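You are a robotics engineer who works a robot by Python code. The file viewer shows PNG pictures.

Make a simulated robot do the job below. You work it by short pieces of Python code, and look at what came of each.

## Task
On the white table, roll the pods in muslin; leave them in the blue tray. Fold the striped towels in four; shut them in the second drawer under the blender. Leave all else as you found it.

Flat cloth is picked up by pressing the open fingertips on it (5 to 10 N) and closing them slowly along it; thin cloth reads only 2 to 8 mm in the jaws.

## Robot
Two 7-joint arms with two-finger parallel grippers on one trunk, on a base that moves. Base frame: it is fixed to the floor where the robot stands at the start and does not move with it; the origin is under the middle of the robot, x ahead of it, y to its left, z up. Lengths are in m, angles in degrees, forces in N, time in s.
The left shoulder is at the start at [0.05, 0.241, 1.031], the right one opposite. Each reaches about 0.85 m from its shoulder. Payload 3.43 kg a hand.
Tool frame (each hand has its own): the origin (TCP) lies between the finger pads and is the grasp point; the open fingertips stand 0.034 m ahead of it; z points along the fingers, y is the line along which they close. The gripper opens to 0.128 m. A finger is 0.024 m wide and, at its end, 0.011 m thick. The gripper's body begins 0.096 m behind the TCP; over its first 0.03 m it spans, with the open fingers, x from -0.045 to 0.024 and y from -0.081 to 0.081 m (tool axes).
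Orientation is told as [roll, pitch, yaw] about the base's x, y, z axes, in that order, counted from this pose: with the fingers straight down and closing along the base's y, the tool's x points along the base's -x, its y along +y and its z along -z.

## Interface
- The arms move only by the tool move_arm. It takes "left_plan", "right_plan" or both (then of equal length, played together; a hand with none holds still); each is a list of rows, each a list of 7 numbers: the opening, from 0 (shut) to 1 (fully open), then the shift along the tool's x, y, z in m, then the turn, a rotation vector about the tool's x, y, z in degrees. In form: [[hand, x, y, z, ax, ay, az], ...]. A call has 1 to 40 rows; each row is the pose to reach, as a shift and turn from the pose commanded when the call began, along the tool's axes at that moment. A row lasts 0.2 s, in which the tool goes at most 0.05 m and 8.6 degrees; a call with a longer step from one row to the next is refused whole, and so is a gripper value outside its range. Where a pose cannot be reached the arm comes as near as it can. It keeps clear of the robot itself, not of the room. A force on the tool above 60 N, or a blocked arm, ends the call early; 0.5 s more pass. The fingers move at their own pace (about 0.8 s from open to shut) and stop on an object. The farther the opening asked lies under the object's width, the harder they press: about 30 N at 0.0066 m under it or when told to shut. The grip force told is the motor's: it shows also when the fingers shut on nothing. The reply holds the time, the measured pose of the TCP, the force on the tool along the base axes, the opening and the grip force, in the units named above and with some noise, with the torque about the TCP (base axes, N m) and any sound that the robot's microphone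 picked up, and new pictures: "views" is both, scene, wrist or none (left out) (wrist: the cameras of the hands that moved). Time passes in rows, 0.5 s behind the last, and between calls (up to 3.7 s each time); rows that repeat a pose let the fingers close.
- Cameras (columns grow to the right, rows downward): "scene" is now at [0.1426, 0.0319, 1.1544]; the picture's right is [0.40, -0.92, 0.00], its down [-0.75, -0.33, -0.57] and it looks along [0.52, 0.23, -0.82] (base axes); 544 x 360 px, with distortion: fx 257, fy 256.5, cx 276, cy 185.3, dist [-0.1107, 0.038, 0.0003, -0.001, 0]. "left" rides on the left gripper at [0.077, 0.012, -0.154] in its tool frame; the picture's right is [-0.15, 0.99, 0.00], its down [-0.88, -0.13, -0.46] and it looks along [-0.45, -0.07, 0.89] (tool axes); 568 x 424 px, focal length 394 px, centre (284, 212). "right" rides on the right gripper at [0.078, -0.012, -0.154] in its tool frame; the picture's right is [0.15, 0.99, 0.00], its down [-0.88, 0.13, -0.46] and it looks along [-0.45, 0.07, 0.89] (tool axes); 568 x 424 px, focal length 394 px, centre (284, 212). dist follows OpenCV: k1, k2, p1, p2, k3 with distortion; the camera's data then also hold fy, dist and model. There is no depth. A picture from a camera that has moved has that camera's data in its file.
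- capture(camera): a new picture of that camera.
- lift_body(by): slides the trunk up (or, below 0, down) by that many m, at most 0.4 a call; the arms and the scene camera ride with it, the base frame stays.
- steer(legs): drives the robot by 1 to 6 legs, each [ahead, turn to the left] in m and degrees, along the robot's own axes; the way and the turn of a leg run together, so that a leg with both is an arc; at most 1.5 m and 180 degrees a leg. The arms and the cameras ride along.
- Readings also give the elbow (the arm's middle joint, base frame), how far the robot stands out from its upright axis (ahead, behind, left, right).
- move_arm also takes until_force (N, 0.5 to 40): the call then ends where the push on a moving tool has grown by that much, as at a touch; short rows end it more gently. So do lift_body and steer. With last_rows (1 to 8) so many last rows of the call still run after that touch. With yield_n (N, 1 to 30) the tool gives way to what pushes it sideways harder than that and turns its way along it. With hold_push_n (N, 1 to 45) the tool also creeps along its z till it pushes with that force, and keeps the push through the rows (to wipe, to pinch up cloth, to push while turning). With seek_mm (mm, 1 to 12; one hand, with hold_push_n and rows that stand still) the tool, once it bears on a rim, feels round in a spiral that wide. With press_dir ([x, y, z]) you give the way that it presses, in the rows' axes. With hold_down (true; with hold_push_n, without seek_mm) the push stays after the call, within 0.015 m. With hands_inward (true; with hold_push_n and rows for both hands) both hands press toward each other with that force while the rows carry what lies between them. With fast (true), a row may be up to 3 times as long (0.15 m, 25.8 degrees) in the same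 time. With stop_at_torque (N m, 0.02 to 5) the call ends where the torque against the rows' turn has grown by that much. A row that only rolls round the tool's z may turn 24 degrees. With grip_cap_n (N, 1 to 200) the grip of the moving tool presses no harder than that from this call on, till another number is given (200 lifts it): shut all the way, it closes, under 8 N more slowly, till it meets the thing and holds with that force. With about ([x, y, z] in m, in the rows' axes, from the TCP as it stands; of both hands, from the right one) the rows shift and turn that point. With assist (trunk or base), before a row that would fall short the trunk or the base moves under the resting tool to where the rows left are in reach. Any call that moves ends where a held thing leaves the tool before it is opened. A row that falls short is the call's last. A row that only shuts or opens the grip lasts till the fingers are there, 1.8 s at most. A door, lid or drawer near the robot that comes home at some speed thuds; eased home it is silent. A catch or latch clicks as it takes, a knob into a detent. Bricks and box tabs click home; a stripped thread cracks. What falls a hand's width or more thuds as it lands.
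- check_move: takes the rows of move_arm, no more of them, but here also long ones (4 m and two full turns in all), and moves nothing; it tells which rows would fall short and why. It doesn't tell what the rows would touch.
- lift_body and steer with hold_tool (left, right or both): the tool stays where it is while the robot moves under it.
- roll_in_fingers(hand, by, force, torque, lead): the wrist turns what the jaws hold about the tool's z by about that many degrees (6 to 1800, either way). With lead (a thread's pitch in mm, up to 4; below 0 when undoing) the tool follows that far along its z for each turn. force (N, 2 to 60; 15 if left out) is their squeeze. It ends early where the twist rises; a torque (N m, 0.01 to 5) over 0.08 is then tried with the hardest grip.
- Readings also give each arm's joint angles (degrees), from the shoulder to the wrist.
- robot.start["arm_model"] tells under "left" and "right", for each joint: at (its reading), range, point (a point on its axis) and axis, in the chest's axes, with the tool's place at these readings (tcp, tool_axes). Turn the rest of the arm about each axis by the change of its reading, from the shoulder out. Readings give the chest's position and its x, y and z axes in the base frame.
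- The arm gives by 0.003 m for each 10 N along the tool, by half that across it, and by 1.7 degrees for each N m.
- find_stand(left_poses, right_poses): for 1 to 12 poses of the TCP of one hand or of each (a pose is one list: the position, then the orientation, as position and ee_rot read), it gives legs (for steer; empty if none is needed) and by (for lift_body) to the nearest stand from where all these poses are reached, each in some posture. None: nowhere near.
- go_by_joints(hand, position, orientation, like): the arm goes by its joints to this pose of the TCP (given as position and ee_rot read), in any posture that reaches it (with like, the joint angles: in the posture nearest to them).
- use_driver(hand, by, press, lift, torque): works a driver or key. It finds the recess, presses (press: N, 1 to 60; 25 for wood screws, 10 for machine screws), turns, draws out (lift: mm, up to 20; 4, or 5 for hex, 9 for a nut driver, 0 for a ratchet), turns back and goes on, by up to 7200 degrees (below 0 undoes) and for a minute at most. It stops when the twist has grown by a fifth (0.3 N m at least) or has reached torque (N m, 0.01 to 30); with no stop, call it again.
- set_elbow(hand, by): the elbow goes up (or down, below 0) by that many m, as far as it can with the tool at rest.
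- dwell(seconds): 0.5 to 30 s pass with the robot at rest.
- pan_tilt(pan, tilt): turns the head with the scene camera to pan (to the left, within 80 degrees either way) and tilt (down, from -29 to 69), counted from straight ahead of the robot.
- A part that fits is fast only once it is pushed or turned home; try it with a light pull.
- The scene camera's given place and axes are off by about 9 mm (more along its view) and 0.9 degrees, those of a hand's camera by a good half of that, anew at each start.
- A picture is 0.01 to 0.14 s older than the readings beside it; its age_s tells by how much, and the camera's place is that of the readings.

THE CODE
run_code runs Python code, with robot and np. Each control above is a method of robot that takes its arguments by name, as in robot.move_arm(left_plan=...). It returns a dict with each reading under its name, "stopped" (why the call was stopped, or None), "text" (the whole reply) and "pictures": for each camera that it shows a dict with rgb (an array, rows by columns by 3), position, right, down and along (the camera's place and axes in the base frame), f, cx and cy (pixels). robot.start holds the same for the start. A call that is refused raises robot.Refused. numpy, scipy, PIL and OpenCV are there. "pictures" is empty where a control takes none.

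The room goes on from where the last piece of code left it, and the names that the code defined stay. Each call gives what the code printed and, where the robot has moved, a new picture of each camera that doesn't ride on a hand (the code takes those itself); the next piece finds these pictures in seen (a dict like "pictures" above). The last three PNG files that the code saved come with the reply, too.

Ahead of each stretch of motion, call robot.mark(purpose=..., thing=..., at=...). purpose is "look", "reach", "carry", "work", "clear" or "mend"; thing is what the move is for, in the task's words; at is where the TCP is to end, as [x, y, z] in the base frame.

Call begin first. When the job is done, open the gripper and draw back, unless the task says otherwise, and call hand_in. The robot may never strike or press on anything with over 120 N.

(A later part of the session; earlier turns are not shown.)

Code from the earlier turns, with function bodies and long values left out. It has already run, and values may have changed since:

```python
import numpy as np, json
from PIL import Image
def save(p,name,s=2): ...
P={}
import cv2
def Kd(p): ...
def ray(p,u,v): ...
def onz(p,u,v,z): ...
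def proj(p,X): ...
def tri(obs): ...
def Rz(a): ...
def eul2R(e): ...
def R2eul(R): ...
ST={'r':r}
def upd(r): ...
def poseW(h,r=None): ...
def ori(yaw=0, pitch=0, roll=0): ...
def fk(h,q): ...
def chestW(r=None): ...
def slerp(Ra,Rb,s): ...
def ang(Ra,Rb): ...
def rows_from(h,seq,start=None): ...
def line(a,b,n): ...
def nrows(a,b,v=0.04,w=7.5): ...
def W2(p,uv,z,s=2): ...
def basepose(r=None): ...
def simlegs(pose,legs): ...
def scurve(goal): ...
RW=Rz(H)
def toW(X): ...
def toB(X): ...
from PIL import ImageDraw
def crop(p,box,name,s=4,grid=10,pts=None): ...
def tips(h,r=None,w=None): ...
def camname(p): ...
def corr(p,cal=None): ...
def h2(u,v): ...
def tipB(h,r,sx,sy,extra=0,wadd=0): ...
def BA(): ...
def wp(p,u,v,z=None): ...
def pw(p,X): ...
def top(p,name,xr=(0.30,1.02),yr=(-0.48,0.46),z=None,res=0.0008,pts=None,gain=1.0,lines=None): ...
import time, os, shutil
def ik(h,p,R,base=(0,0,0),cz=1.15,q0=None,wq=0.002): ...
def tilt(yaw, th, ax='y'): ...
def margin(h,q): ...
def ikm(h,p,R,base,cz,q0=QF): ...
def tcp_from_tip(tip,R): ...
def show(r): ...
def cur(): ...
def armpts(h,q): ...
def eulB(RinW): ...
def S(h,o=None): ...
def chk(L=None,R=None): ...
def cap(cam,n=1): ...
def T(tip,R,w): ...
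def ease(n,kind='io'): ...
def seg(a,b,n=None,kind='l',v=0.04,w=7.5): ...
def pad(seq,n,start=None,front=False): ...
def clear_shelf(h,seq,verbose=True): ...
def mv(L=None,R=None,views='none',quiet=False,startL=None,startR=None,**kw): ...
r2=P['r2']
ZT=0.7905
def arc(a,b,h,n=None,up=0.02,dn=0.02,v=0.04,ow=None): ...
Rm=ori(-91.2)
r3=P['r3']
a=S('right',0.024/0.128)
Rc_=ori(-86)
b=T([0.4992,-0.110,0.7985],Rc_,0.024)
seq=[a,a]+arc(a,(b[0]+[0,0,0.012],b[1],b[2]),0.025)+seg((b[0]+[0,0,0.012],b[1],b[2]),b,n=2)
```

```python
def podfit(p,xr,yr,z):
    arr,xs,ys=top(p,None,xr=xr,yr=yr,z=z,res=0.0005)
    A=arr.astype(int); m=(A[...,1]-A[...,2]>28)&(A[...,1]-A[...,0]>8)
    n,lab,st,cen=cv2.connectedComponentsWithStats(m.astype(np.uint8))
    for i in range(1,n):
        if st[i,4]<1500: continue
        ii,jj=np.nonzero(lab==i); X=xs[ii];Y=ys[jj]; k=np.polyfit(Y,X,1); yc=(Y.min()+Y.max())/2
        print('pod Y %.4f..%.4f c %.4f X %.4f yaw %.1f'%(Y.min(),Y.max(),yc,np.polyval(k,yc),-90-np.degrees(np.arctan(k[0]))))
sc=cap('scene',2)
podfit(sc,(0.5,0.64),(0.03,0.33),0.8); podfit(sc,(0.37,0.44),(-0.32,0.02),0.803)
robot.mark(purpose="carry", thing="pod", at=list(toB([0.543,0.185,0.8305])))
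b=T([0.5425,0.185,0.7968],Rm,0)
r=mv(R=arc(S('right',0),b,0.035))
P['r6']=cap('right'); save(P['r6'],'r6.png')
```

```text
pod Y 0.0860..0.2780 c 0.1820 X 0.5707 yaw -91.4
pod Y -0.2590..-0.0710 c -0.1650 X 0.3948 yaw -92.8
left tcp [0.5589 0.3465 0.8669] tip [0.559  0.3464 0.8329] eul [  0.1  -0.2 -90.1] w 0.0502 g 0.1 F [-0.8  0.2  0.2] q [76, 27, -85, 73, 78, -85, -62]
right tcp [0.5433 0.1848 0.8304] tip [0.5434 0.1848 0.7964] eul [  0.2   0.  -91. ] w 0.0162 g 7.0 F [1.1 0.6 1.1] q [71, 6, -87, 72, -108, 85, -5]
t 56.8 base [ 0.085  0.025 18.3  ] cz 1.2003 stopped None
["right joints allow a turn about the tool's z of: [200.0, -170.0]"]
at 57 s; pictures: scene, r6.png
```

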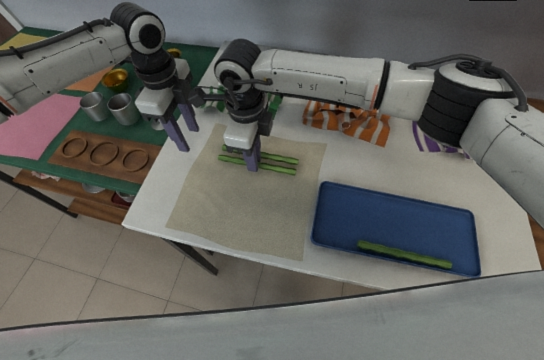

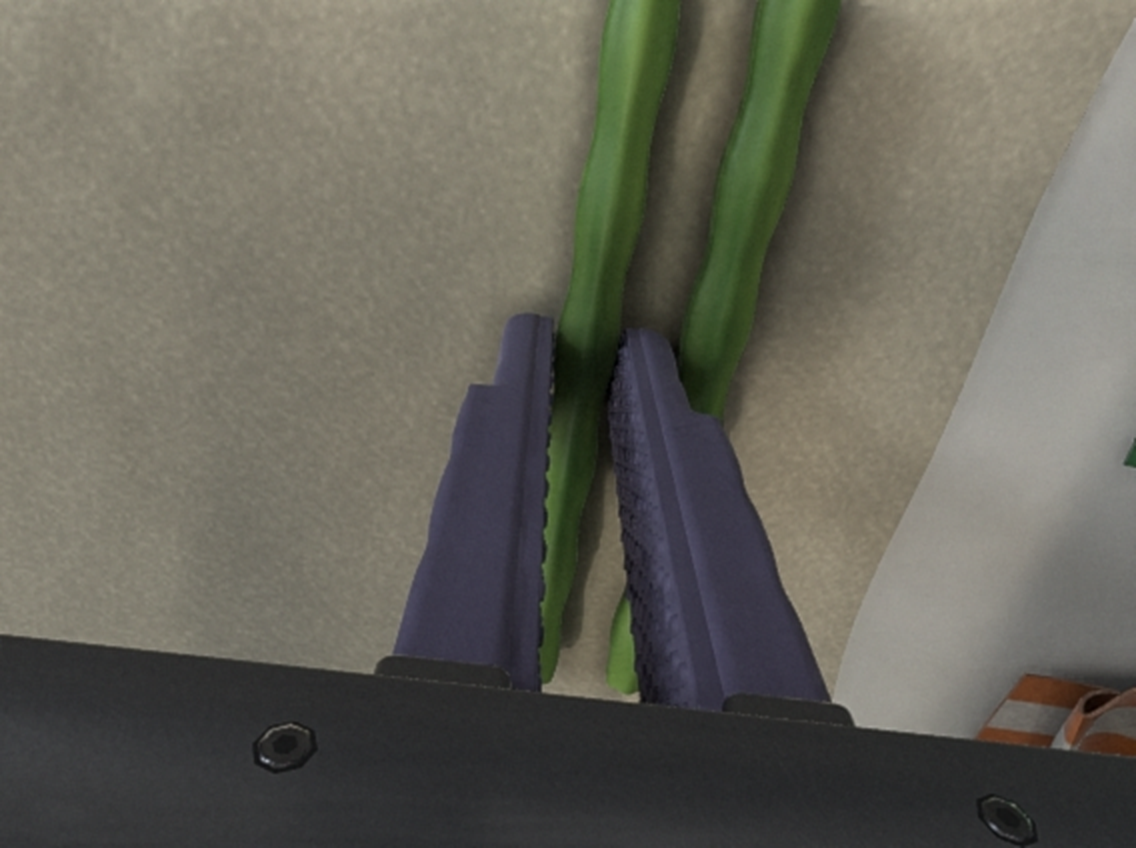

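```python
robot.mark(purpose="reach", thing="pod", at=list(toB([0.412,-0.165,0.8335])))
a=S('right',0.022/0.128); a=(a[0]+[-0.002,0,0],a[1],a[2]); Ra_=ori(-92.5)
b1=T([0.3985,-0.165,0.8085],Ra_,0.030); b2=T([0.411,-0.165,0.8075],Ra_,0.030); b3=T([0.413,-0.165,0.7995],Ra_,0.030)
seq=[a,a]+arc(a,b1,0.027)+[b1]+seg(b1,b2,n=3)+seg(b2,b3,n=2)
print(chk(R=seq))
r=mv(R=seq)
P['r7']=cap('right'); save(P['r7'],'r7.png')
```

```text
right hand would fall short: row 13 (row 13: joint 4 at its end (1 is at the shoulder); short by 0.021 m and 0.0 degrees; another posture of the arm reaches the last pose; with assist the robot looks for a place from which the rows are in reach)
left tcp [0.5589 0.3468 0.8667] tip [0.559  0.3467 0.8327] eul [  0.1  -0.2 -90. ] w 0.0502 g 0.2 F [-0.3  0.5  0.2] q [76, 27, -85, 73, 78, -85, -62]
right tcp [ 0.407  -0.1416  0.8632] tip [ 0.4069 -0.1418  0.8292] eul [ -0.1  -0.3 -92.9] w 0.0281 g 0.2 F [1.1 1.2 0.6] q [62, 73, -89, 144, -115, 82, 3]
t 59.9 base [ 0.085  0.025 18.3  ] cz 1.2003 stopped None
['right hand out of reach, approached as far as the arm can: row 13 (row 13: joint 4 at its end (1 is at the shoulder); short by 0.021 m and 0.0 degrees)', "right joints allow a turn about the tool's z of: [170.0, -170.0]"]
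at 60 s; pictures: scene, r7.png
```

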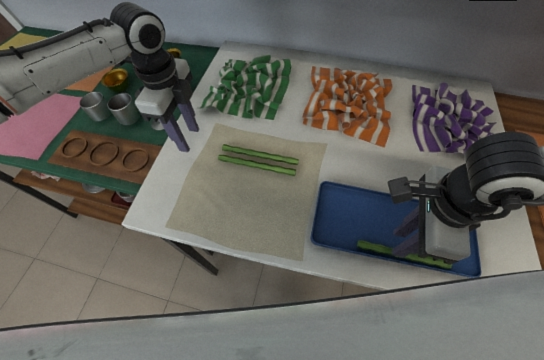

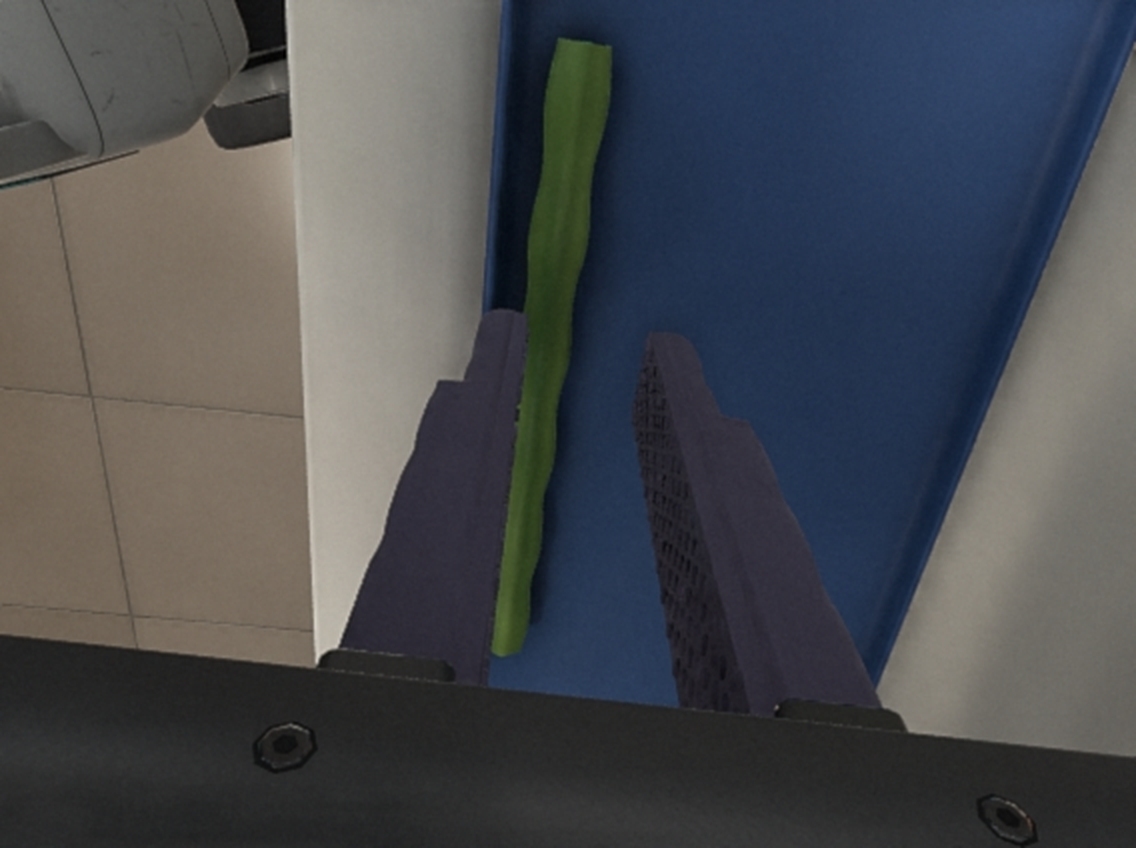

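```python
def ok(L=None,R=None):
    if L is not None and R is not None:
        n=max(len(L),len(R)); L=pad(L,n); R=pad(R,n)
    t=chk(L,R)
    if 'every row is in reach' not in t: raise RuntimeError(t)
podfit(P['r7'],(0.37,0.44),(-0.32,0.02),0.803)
Ra_=tilt(-92.5,-7)
b1=T([0.3985,-0.163,0.8068],Ra_,0.030); b2=T([0.411,-0.163,0.806],Ra_,0.030); b3=T([0.413,-0.163,0.7995],Ra_,0.030)
a=S('right'); m=(b1[0]+[0,0,0.012],b1[1],b1[2])
seq=seg(a,m,n=3)+seg(m,b1,n=2)+seg(b1,b2,n=3)+seg(b2,b3,n=2)
ok(R=seq)
r=mv(R=seq)
P['r8']=cap('right'); save(P['r8'],'r8.png')
```

```text
pod Y -0.2640..-0.0710 c -0.1675 X 0.3965 yaw -92.0
left tcp [0.559  0.3466 0.8667] tip [0.559  0.3465 0.8327] eul [  0.1  -0.2 -90. ] w 0.0502 g 0.1 F [-0.1  0.6  0. ] q [76, 27, -85, 73, 78, -85, -62]
right tcp [ 0.4174 -0.1635  0.8328] tip [ 0.4133 -0.1634  0.799 ] eul [ -6.9  -0.2 -92.5] w 0.0281 g 0.2 F [-0.1 -0.7  0.6] q [60, 76, -89, 135, -109, 76, -9]
t 62.3 base [ 0.085  0.025 18.3  ] cz 1.2002 stopped None
["right joints allow a turn about the tool's z of: [180.0, -160.0]"]
at 62 s; pictures: scene, r8.png
```

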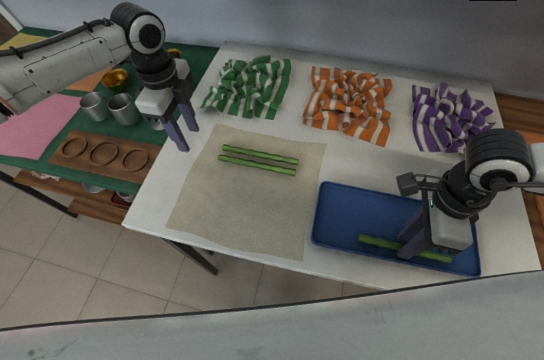

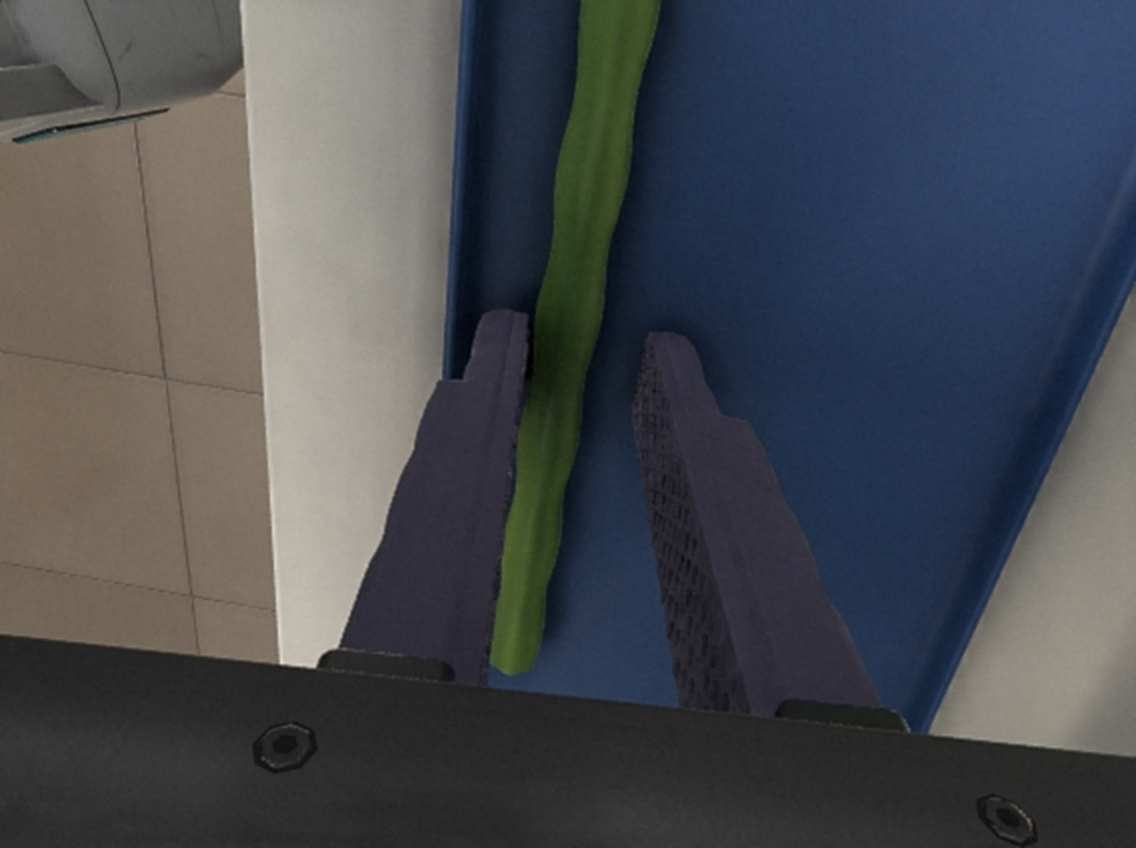

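```python
sc=cap('scene',2); podfit(sc,(0.5,0.64),(0.03,0.33),0.8)
r=mv(R=[S('right',0)])
assert 0.012<r['right_width']<0.02
robot.mark(purpose="carry", thing="pod", at=list(toB([0.557,0.185,0.844])))
b=T([0.557,0.1855,0.810],Rm,0)
seq=arc(S('right',0),b,0.022); ok(R=seq)
r=mv(R=seq)
P['r9']=cap('right'); save(P['r9'],'r9.png')
```

```text
pod Y 0.0855..0.2775 c 0.1815 X 0.5713 yaw -91.6
pod Y 0.0865..0.2775 c 0.1820 X 0.5402 yaw -91.6
left tcp [0.559  0.3466 0.8668] tip [0.559  0.3465 0.8328] eul [  0.1  -0.2 -90. ] w 0.0502 g 0.1 F [-0.2  0.6  0. ] q [76, 27, -85, 73, 78, -85, -62]
right tcp [ 0.4172 -0.1635  0.8327] tip [ 0.4131 -0.1635  0.799 ] eul [ -7.   -0.2 -92.5] w 0.0162 g 6.1 F [-0.3 -0.9  0.5] q [60, 76, -89, 135, -109, 76, -9]
t 63.7 base [ 0.085  0.025 18.3  ] cz 1.2003 stopped None
["right joints allow a turn about the tool's z of: [180.0, -160.0]"]
left tcp [0.559  0.3465 0.8668] tip [0.5591 0.3464 0.8328] eul [  0.1  -0.2 -90.1] w 0.0502 g 0.1 F [0.3 0.9 0.6] q [76, 27, -85, 73, 78, -85, -62]
right tcp [0.5555 0.1858 0.8438] tip [0.5553 0.1858 0.8098] eul [ -0.3   0.  -91.1] w 0.0162 g 5.6 F [ 0.9 -0.1 -0.1] q [73, 6, -88, 69, -106, 85, -7]
t 66.6 base [ 0.085  0.025 18.3  ] cz 1.2008 stopped None
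["right joints allow a turn about the tool's z of: [200.0, -160.0]"]
at 67 s; pictures: scene, r9.png
```

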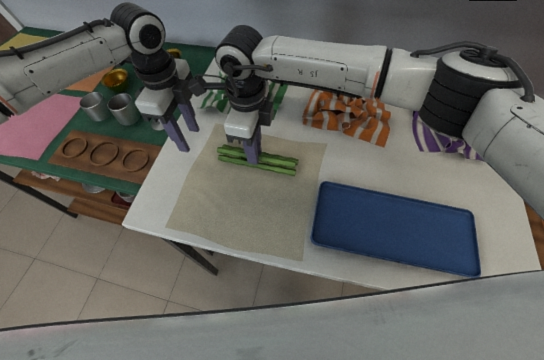

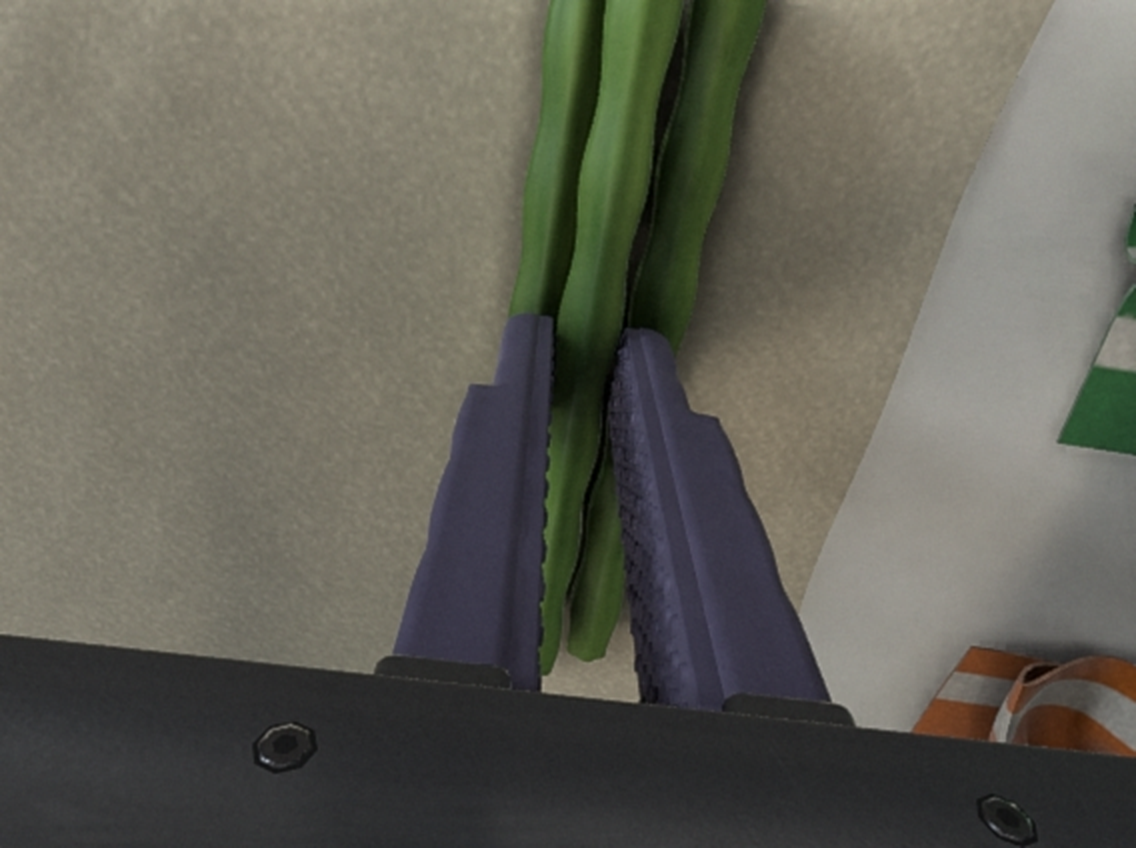

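```python
def edge_scan(p,y,x0,x1,z=None):
    xs=np.arange(x0,x1,0.0005); 
    vals=[]
    for dy in(-0.004,0,0.004):
        uv=pw(p,np.c_[xs,np.full_like(xs,y+dy),np.full_like(xs,ZT if z is None else z)])
        vals.append(cv2.remap(p['rgb'].astype(np.float32),uv[:,0:1].astype(np.float32),uv[:,1:2].astype(np.float32),cv2.INTER_LINEAR)[:,0])
    v=np.mean(vals,0); s=(v[:,0]-v[:,2])/v.sum(1); s=cv2.GaussianBlur(s[:,None].astype(np.float32),(1,15),3)[:,0]
    return xs[np.argmax(np.abs(np.gradient(s))[8:-8])+8]
print([ (y,round(edge_scan(sc,y,0.61,0.675),4)) for y in (0.31,0.294,0.25,0.2,0.15,0.1,0.07,0.04)])
robot.mark(purpose="reach", thing="muslin", at=list(toB([0.615,0.07,0.826])))
a=S('right',0.026/0.128)
bR=T([0.641-0.008-0.020,0.069,0.7945],Rm,0.040); bL=T([0.648-0.008-0.020,0.295,0.7945],Rm,0.040)
Rr=[a,a]+arc(a,bR,0.018,n=8)
L=pad(seg(S('left'),(bL[0]+[-0.01,0.005,0.02],bL[1],bL[2]),n=4)+seg((bL[0]+[-0.01,0.005,0.02],bL[1],bL[2]),bL,n=2,kind='o'),len(Rr),S('left'),True)
clear_shelf('right',Rr);clear_shelf('left',L);ok(L,Rr)
r=mv(L,Rr)
P['r10']=cap('right'); save(P['r10'],'r10.png');P['l10']=cap('left'); save(P['l10'],'l10.png')
```

```text
[(0.31, np.float64(0.6525)), (0.294, np.float64(0.6505)), (0.25, np.float64(0.643)), (0.2, np.float64(0.6425)), (0.15, np.float64(0.6395)), (0.1, np.float64(0.6375)), (0.07, np.float64(0.6405)), (0.04, np.float64(0.644))]
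right shelf clearance 0.022 joint margin 28 ik err 0.0000
left shelf clearance 0.025 joint margin 30 ik err 0.0000
left tcp [0.6201 0.2949 0.8276] tip [0.6199 0.295  0.7936] eul [ -0.3   0.1 -91. ] w 0.0389 g 0.1 F [0.1 0.4 0.3] q [74, 7, -85, 45, 76, -81, -71]
right tcp [0.6136 0.0691 0.8288] tip [0.6136 0.069  0.7948] eul [  0.1  -0.1 -90.9] w 0.0403 g 0.1 F [ 1.2 -0.6  0.2] q [72, 24, -87, 78, -105, 82, -16]
t 69.4 base [ 0.085  0.025 18.3  ] cz 1.2007 stopped None
["left joints allow a turn about the tool's z of: [100.0, -240.0]", "right joints allow a turn about the tool's z of: [210.0, -150.0]"]
at 69 s; pictures: scene, r10.png, l10.png
```

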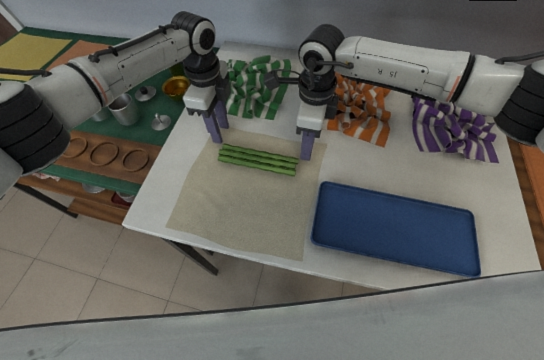

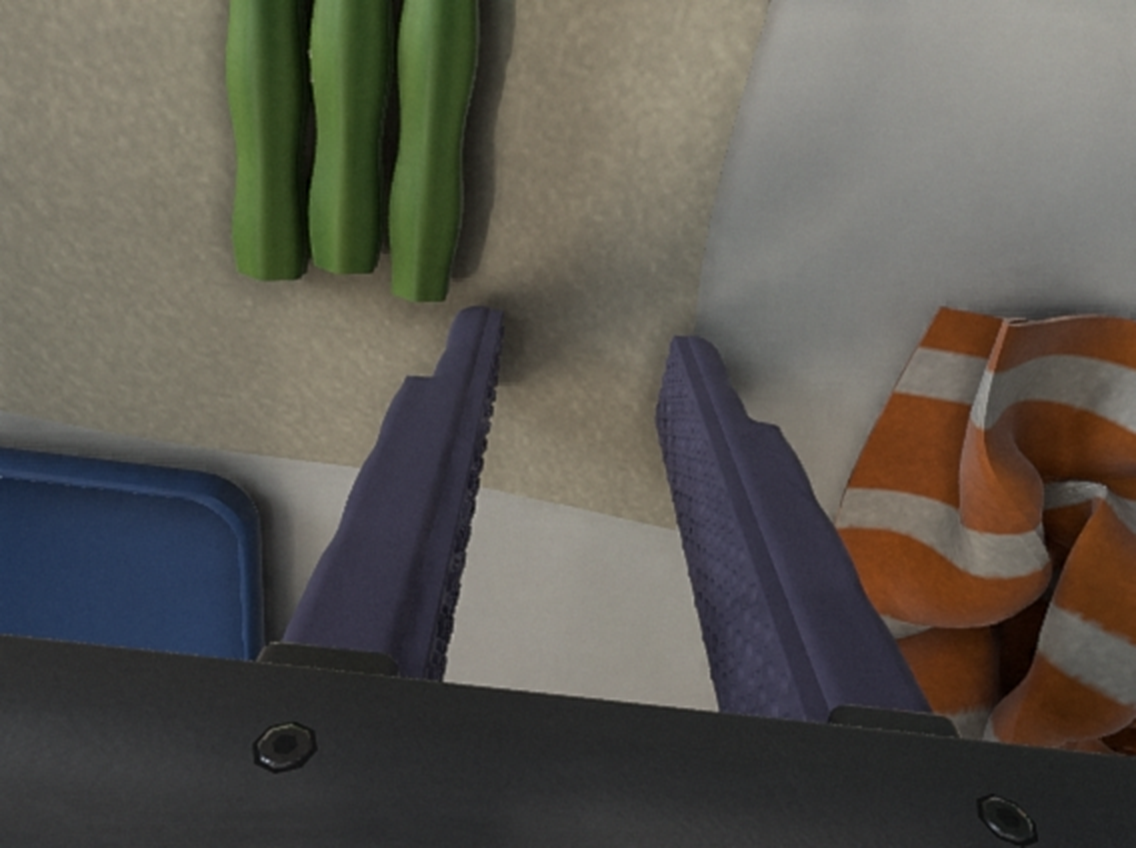

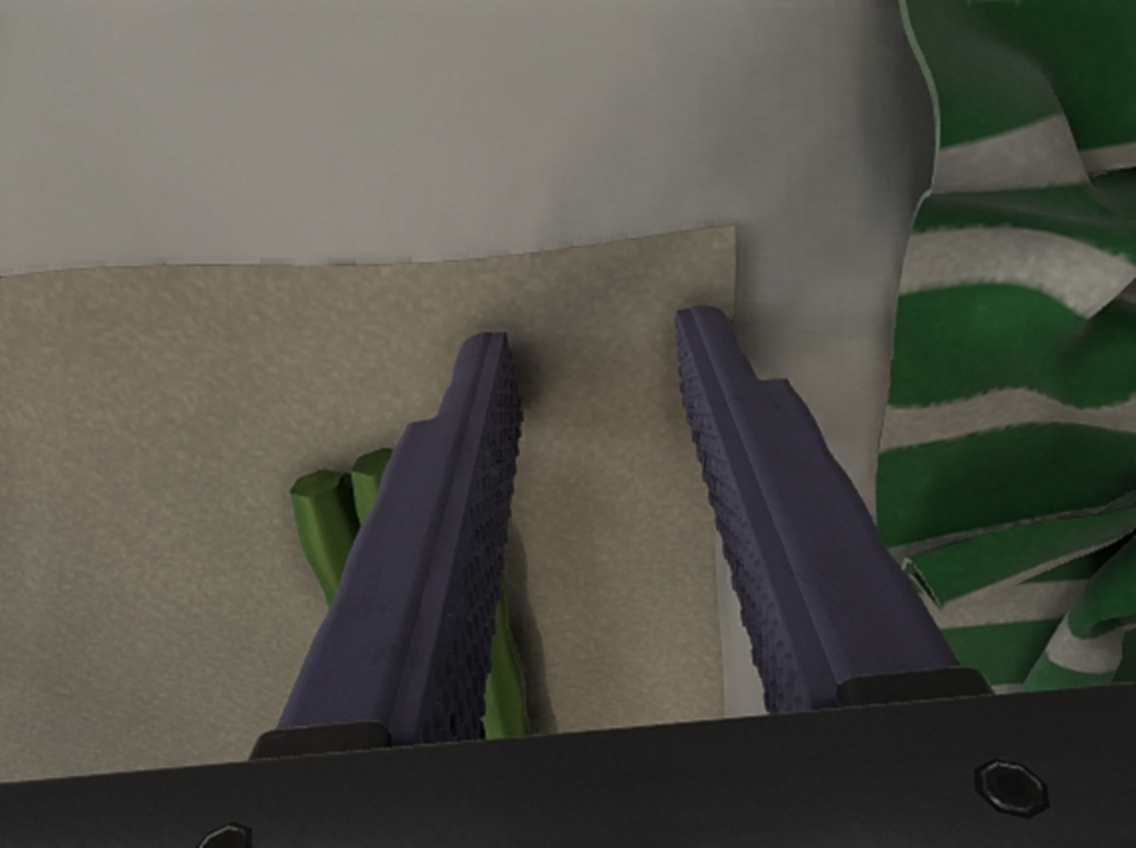

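```python
robot.mark(purpose="work", thing="muslin", at=list(toB([0.595,0.07,0.826])))
def pinch_seq(h,shift,n=6,pre=3,post=2,dz=0.003):
    a=S(h); a=(a[0]-[0,0,dz],a[1],a[2])
    b=(a[0]+np.array(shift),a[1],0.0)
    return [a]*pre+seg(a,b,n=n)+[b]*post
L=pinch_seq('left',[-0.018,0,0],dz=0.002); Rr=pinch_seq('right',[-0.018,0,0],dz=0.003)
t1=time.time()
r=mv(L,Rr,hold_push_n=6,grip_cap_n=30); print(time.time()-t1)
def wr(tag=''):
    for h in('left','right'):
        P[h[0]]=cap(h)
    im=np.hstack([P['l']['rgb'],P['r']['rgb']])
    I=Image.fromarray(np.clip(im*1.25,0,255).astype(np.uint8)); I.resize((int(I.width*1.4),int(I.height*1.4)),Image.LANCZOS).save('wr%s.png'%tag)
wr(); sc=cap('scene',3); crop(sc,(150,80,370,280),'s.png',5)
```

```text
left tcp [0.6035 0.2945 0.8258] tip [0.6035 0.2946 0.7918] eul [  0.1   0.1 -91. ] w 0.002 g 12.8 F [2.  0.3 5.7] q [73, 11, -85, 54, 75, -81, -66]
right tcp [0.597  0.0696 0.8253] tip [0.5972 0.0699 0.7913] eul [  0.4   0.4 -90.8] w 0.0076 g 6.3 F [3.2 1.4 6.2] q [71, 26, -88, 82, -106, 82, -13]
t 71.8 base [ 0.085  0.025 18.3  ] cz 1.2007 stopped None
["left joints allow a turn about the tool's z of: [100.0, -240.0]", "right joints allow a turn about the tool's z of: [190.0, -160.0]"]
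20.1983482837677
at 72 s; pictures: scene, wr.png, s.png
```

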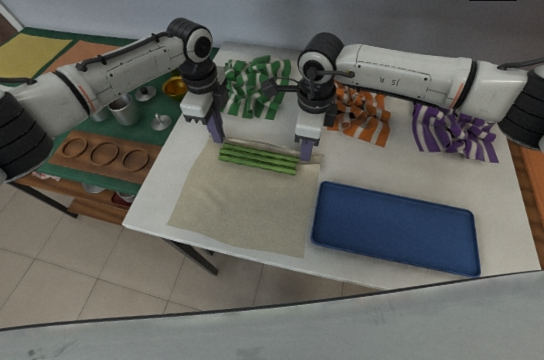

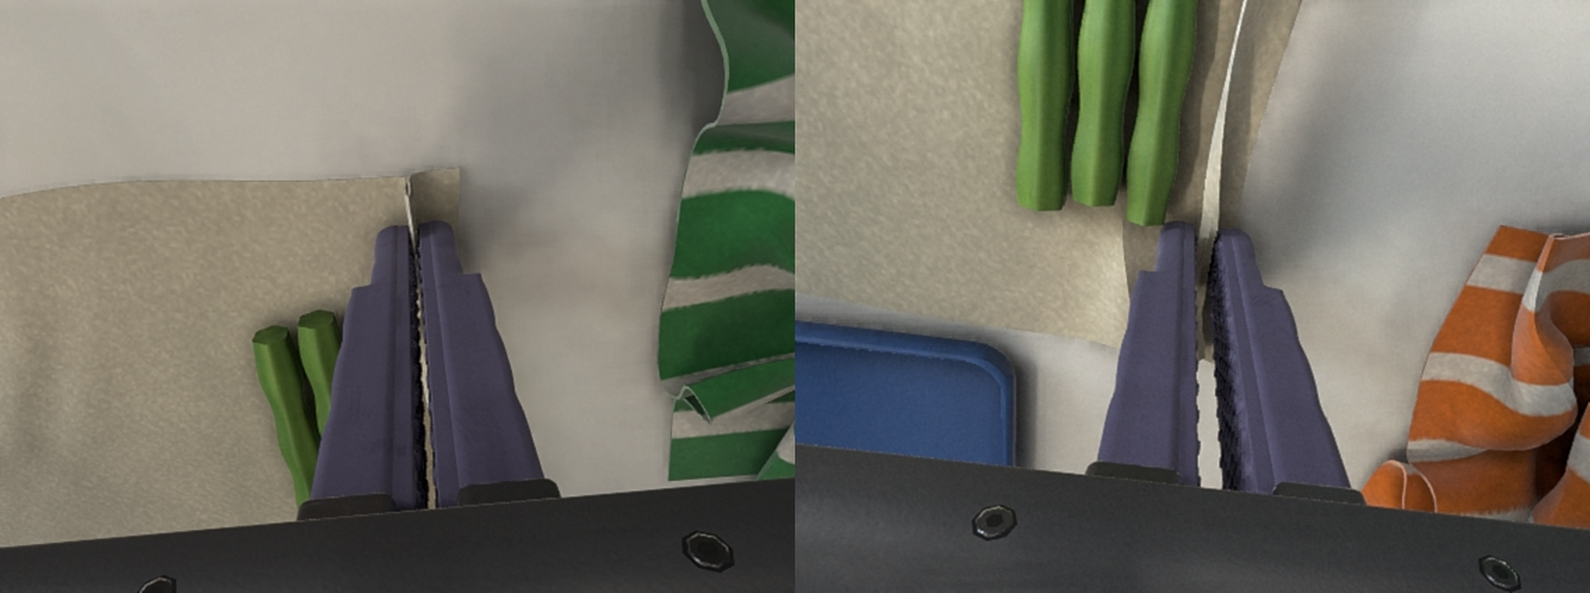

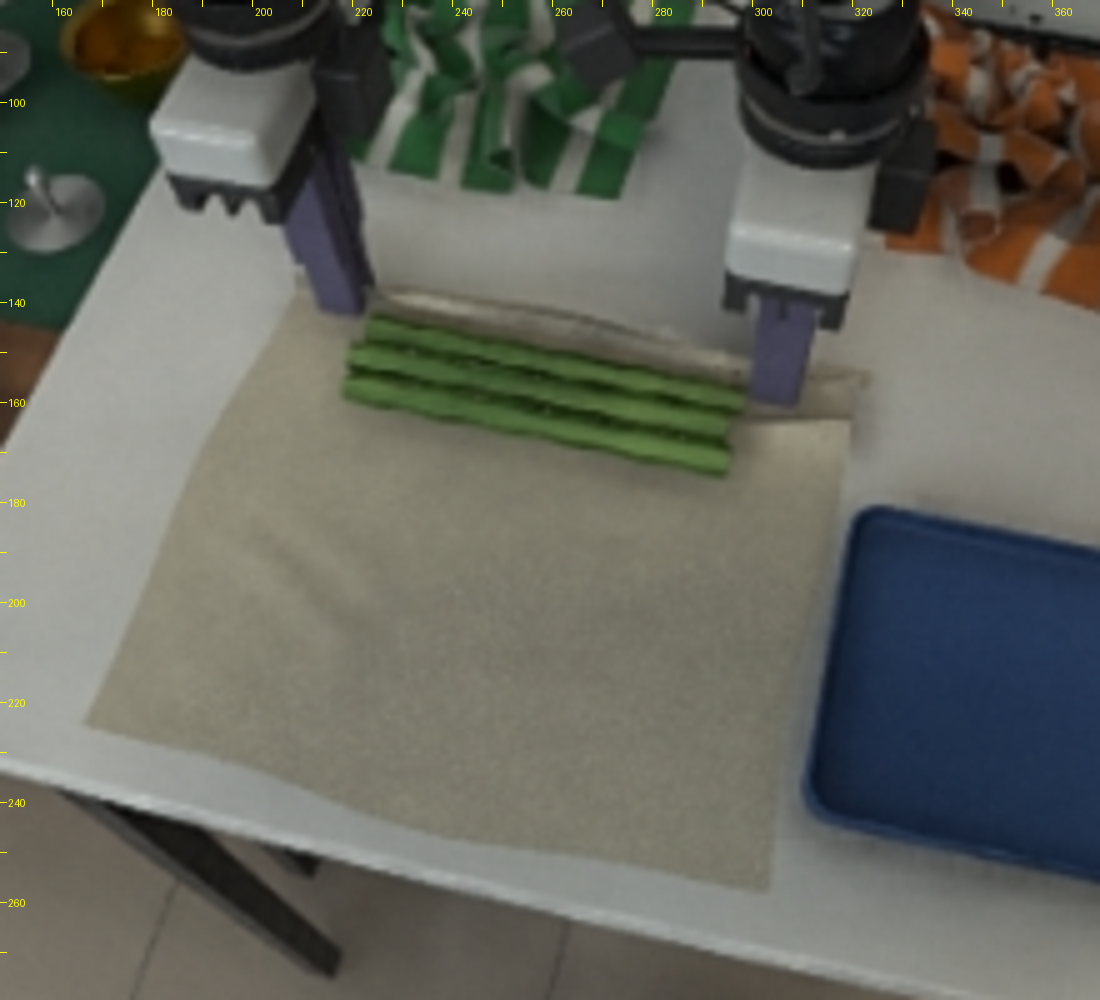

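```python
from scipy.interpolate import CubicSpline
def cmdpose(h):
    # measured pose plus the give under the present push (3 mm per 10 N along the tool)
    p,R=poseW(h); F=np.array(ST['r'][h+'_contact_force'])@RW
    fz=-(F@R[:,2]); return (p+R[:,2]*0.0003*max(fz,0)*(fz>2.5),R)
def spline(pts,n,kind='io'):
    pts=np.array(pts,float); d=np.r_[0,np.cumsum(np.linalg.norm(np.diff(pts[:,:3],axis=0),axis=1))]
    cs=CubicSpline(d/d[-1],pts,bc_type='natural'); return cs(ease(n,kind))
def flap(h,y,x0,sy):
    pts=[[x0,y,0.7915,0],[x0-0.006,y+sy*0.0005,0.810,5],[0.580,y+sy*0.001,0.826,15],[0.560,y+sy*0.001,0.832,28],[0.536,y+sy*0.001,0.827,40]]
    return [T(p[:3],tilt(-91.2,p[3]),0) for p in spline(pts,12)]
L=flap('left',0.2946,0.6035,1); Rr=flap('right',0.0699,0.5972,-1)
L=[(cmdpose('left')[0],L[0][1],0)][:0]+L
a=(cmdpose('left')[0],poseW('left')[1],0); b=(cmdpose('right')[0],poseW('right')[1],0)
L=[a]+L; Rr=[b]+Rr
clear_shelf('right',Rr);clear_shelf('left',L);ok(L,Rr)
r=mv(L,Rr,startL=cmdpose('left'),startR=cmdpose('right'))
wr(); sc=cap('scene',3); crop(sc,(150,80,370,280),'s.png',5)
```

```text
right shelf clearance 0.051 joint margin 12 ik err 0.0000
left shelf clearance 0.047 joint margin 26 ik err 0.0000
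left tcp [0.5132 0.2957 0.8509] tip [0.5349 0.2958 0.8247] eul [ 39.5   0.7 -90.7] w 0.002 g 13.1 F [ 0.9 -0.5 -2.3] q [59, 46, -88, 118, 25, -63, -24]
right tcp [0.513  0.0697 0.8512] tip [0.5348 0.0693 0.8251] eul [ 39.8   0.2 -91.3] w 0.0073 g 5.7 F [1.5 0.8 1.1] q [75, 19, -110, 118, -148, 100, 37]
t 74.9 base [ 0.085  0.025 18.3  ] cz 1.2008 stopped None
["left joints allow a turn about the tool's z of: [200.0, -260.0]", "right joints allow a turn about the tool's z of: [150.0, -240.0]"]
at 75 s; pictures: scene, wr.png, s.png
```

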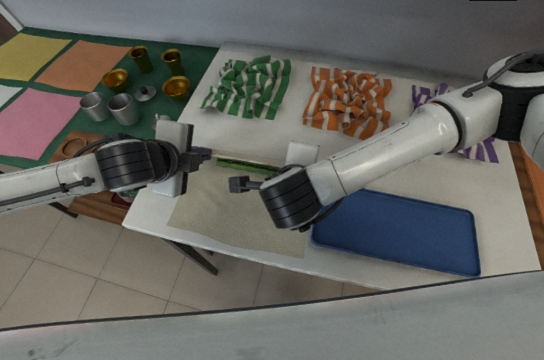

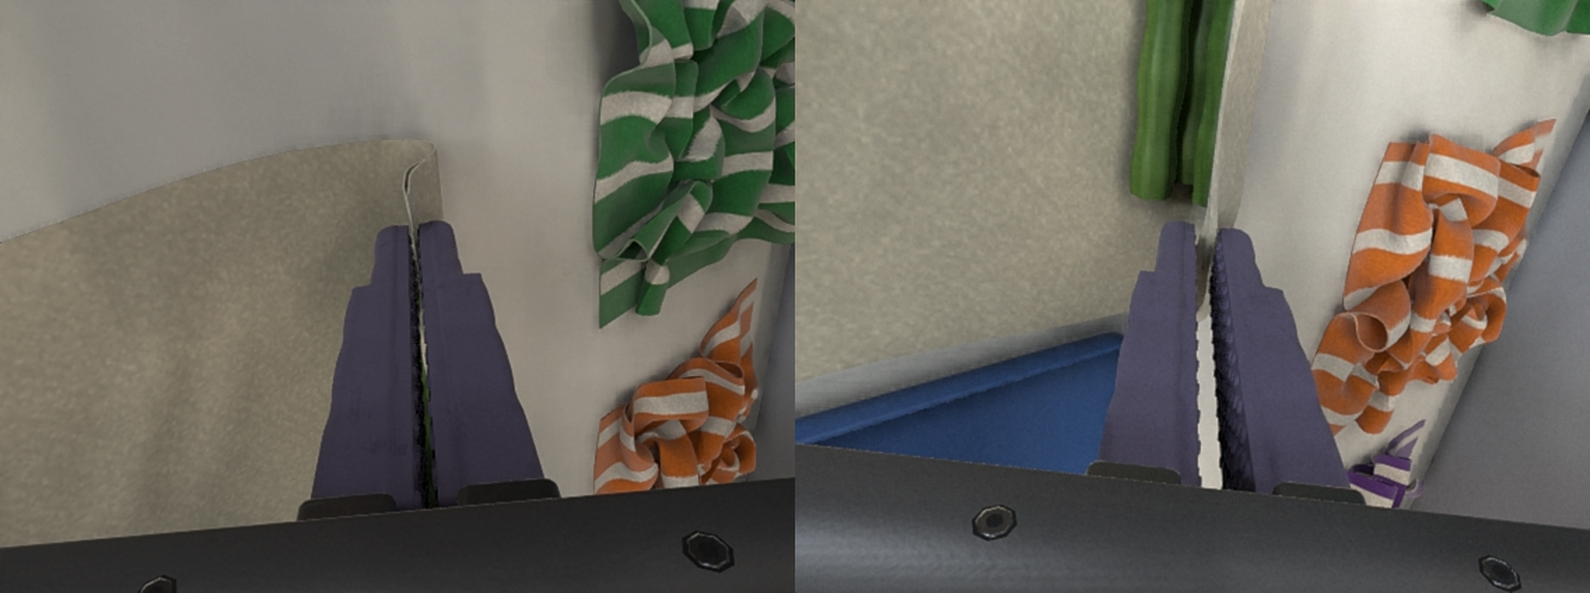

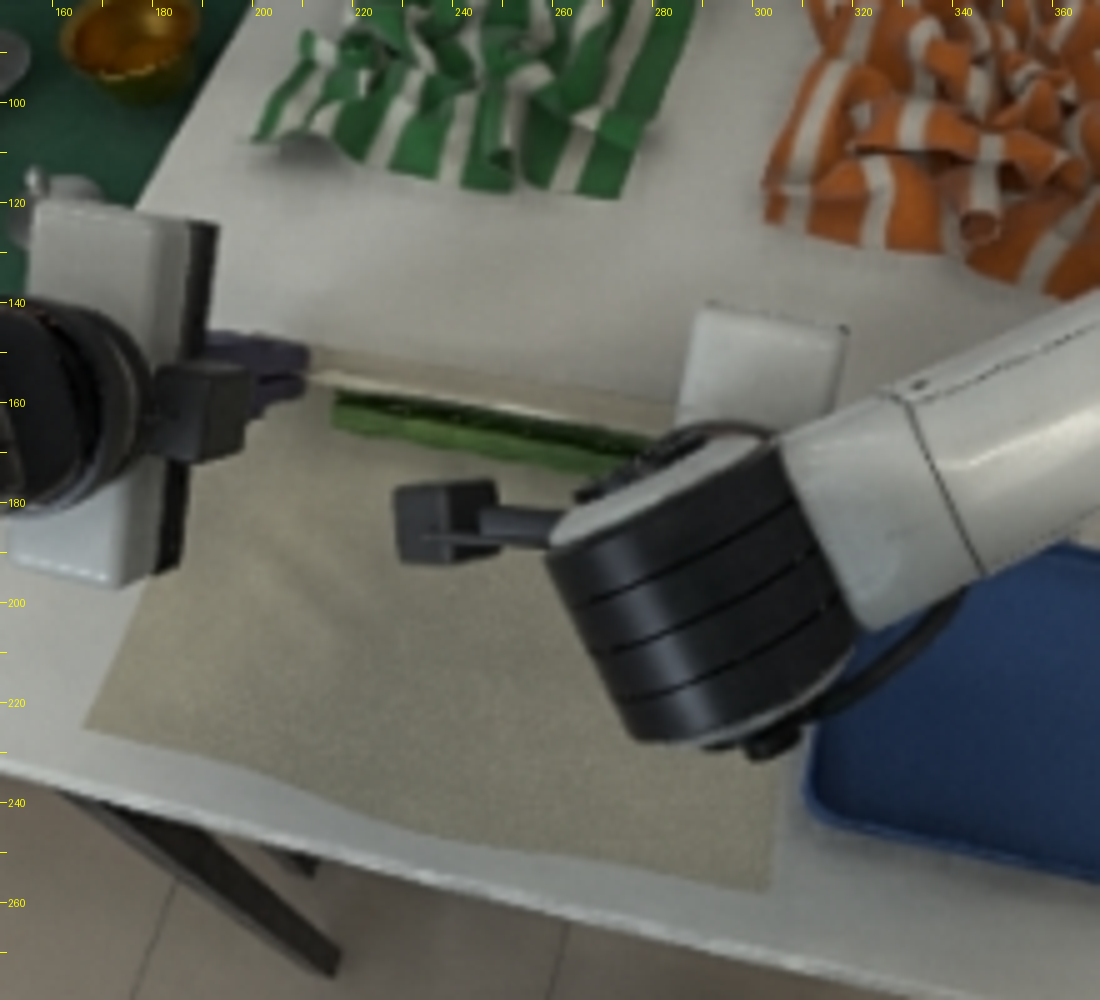

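```python
def onY(p,u,v,y):
    o,w=ray(corr(p),u,v); o=toW(o); w=w@RW; return o+w*(y-o[1])/w[1]
def side(p,name,y,xr=(0.48,0.62),zr=(0.78,0.86),res=0.00015,gain=1.5):
    xs=np.arange(xr[0],xr[1],res); zs=np.arange(zr[1],zr[0],-res); XX,ZZ=np.meshgrid(xs,zs)
    q=corr(p); Xc=toB(np.stack([XX.ravel(),np.full(XX.size,y),ZZ.ravel()],1))-q['position']
    c=np.stack([Xc@q['right'],Xc@q['down'],Xc@q['along']],1)
    u=(q['f']*c[:,0]/c[:,2]+q['cx']).reshape(XX.shape).astype(np.float32); v=(q['f']*c[:,1]/c[:,2]+q['cy']).reshape(XX.shape).astype(np.float32)
    I=Image.fromarray(np.clip(cv2.remap(p['rgb'].astype(np.float32),u,v,cv2.INTER_CUBIC)*gain,0,255).astype(np.uint8)); dr=ImageDraw.Draw(I)
    for xg in np.arange(np.ceil(xr[0]*100)/100,xr[1],0.01):
        dr.text(((xg-xr[0])/res-10,2),'%.2f'%xg,fill=(255,255,0))
        for zg in np.arange(np.ceil(zr[0]*100)/100,zr[1],0.01):
            a,b=(xg-xr[0])/res,(zr[1]-zg)/res; dr.line([(a-2,b),(a+2,b)],fill=(0,255,255));dr.line([(a,b-2),(a,b+2)],fill=(0,255,255))
    for zg in np.arange(np.ceil(zr[0]*100)/100,zr[1],0.01): dr.text((2,(zr[1]-zg)/res-5),'%.2f'%zg,fill=(255,255,0))
    I.save(name)
P['r']=cap('right',2)
crop(P['r'],(200,0,380,240),'a.png',4)
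print(wp(sc,216.5,163.5,0.80),wp(sc,250,168.3,0.80),wp(sc,270,171.5,0.8))
for uv in[(255,138),(255,70),(262,10)]: print(wp(P['r'],*uv,0.80))
top(sc,'t.png',xr=(0.32,0.68),yr=(0.0,0.36),z=0.80,res=0.0004,gain=1.3)
```

```text
[0.5237 0.2732 0.8   ] [0.5273 0.1915 0.8   ] [0.5286 0.1438 0.8   ]
[0.529  0.0848 0.8   ]
[0.5251 0.1181 0.8   ]
[0.526  0.1432 0.8   ]
at 75 s; pictures: a.png, t.png
```

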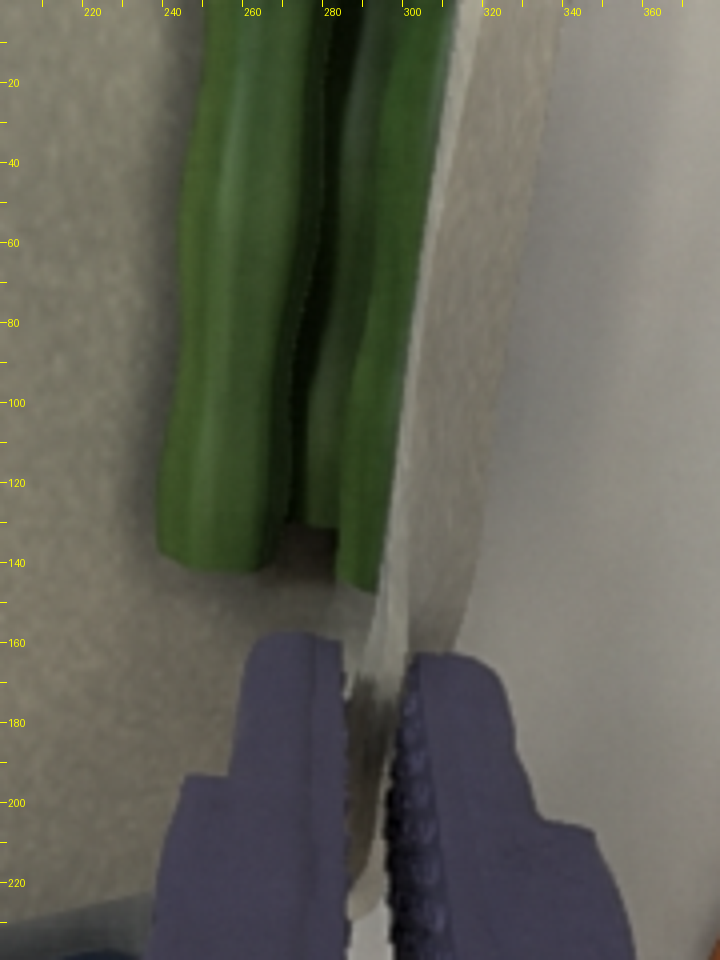

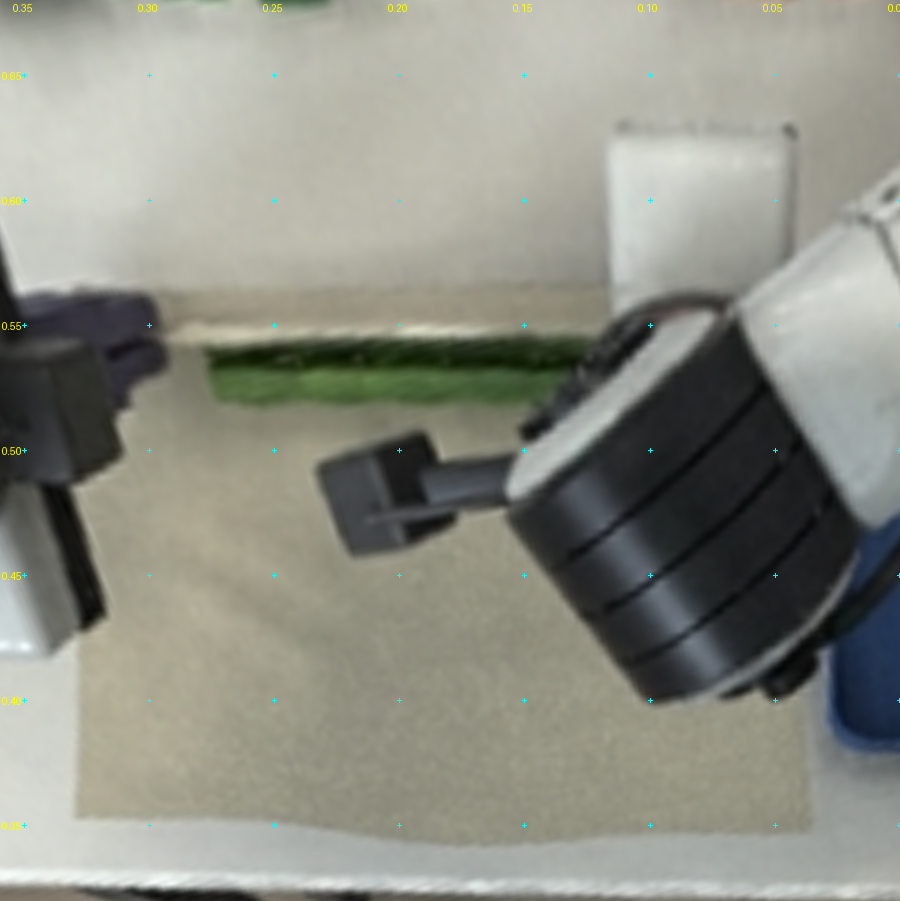

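```python
def tipW(h):
    p,R=poseW(h); return p+R[:,2]*0.034
def flap2(h):
    t0=tipW(h); y=t0[1]
    b=T([0.521,y,0.818],tilt(-91.2,54),0)
    s=seg(S(h,0),b,n=4)
    o=(b[0],b[1],0.016/0.128)
    e=T([0.490,y,0.828],tilt(-91.2,50),0.02)
    return s,[o,o]+seg(o,e,n=4)
L1,L2=flap2('left');R1,R2=flap2('right')
ok(L1+L2,R1+R2)
r=mv(L1,R1)
wr('a')
robot.mark(purpose="clear", thing="muslin", at=list(toB(R2[-1][0])))
r=mv(L2,R2)
wr(); sc=cap('scene',3); crop(sc,(150,80,370,280),'s.png',5)
```

```text
left tcp [0.4938 0.2966 0.8383] tip [0.5214 0.2965 0.8185] eul [ 54.3   1.  -91. ] w 0.002 g 13.0 F [ 2.2 -0.4 -3.6] q [47, 51, -90, 122, -7, -56, -10]
right tcp [0.4934 0.0687 0.8382] tip [0.5209 0.0688 0.8182] eul [ 53.9   1.1 -90.6] w 0.0069 g 4.6 F [ 0.9  0.9 -0.7] q [75, 7, -125, 117, -157, 109, 52]
t 76.1 base [ 0.085  0.025 18.3  ] cz 1.2007 stopped None
["left joints allow a turn about the tool's z of: [210.0, -260.0]", "right joints allow a turn about the tool's z of: [120.0, -120.0]"]
left tcp [0.4631 0.2954 0.8496] tip [0.4892 0.2954 0.8278] eul [ 50.1   0.8 -90.6] w 0.0205 g 0.1 F [ 0.4 -0.3 -3.3] q [49, 54, -91, 129, -1, -61, -12]
right tcp [0.4639 0.0695 0.8497] tip [0.4899 0.0695 0.8278] eul [ 50.    1.1 -90.9] w 0.0201 g 0.3 F [ 2.9 -1.4  0. ] q [81, 2, -127, 121, -146, 108, 60]
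t 78.0 base [ 0.085  0.025 18.3  ] cz 1.2015 stopped None
["left joints allow a turn about the tool's z of: [200.0, -270.0]", "right joints allow a turn about the tool's z of: [120.0, -100.0]"]
at 78 s; pictures: scene, wra.png, wr.png, s.png
```

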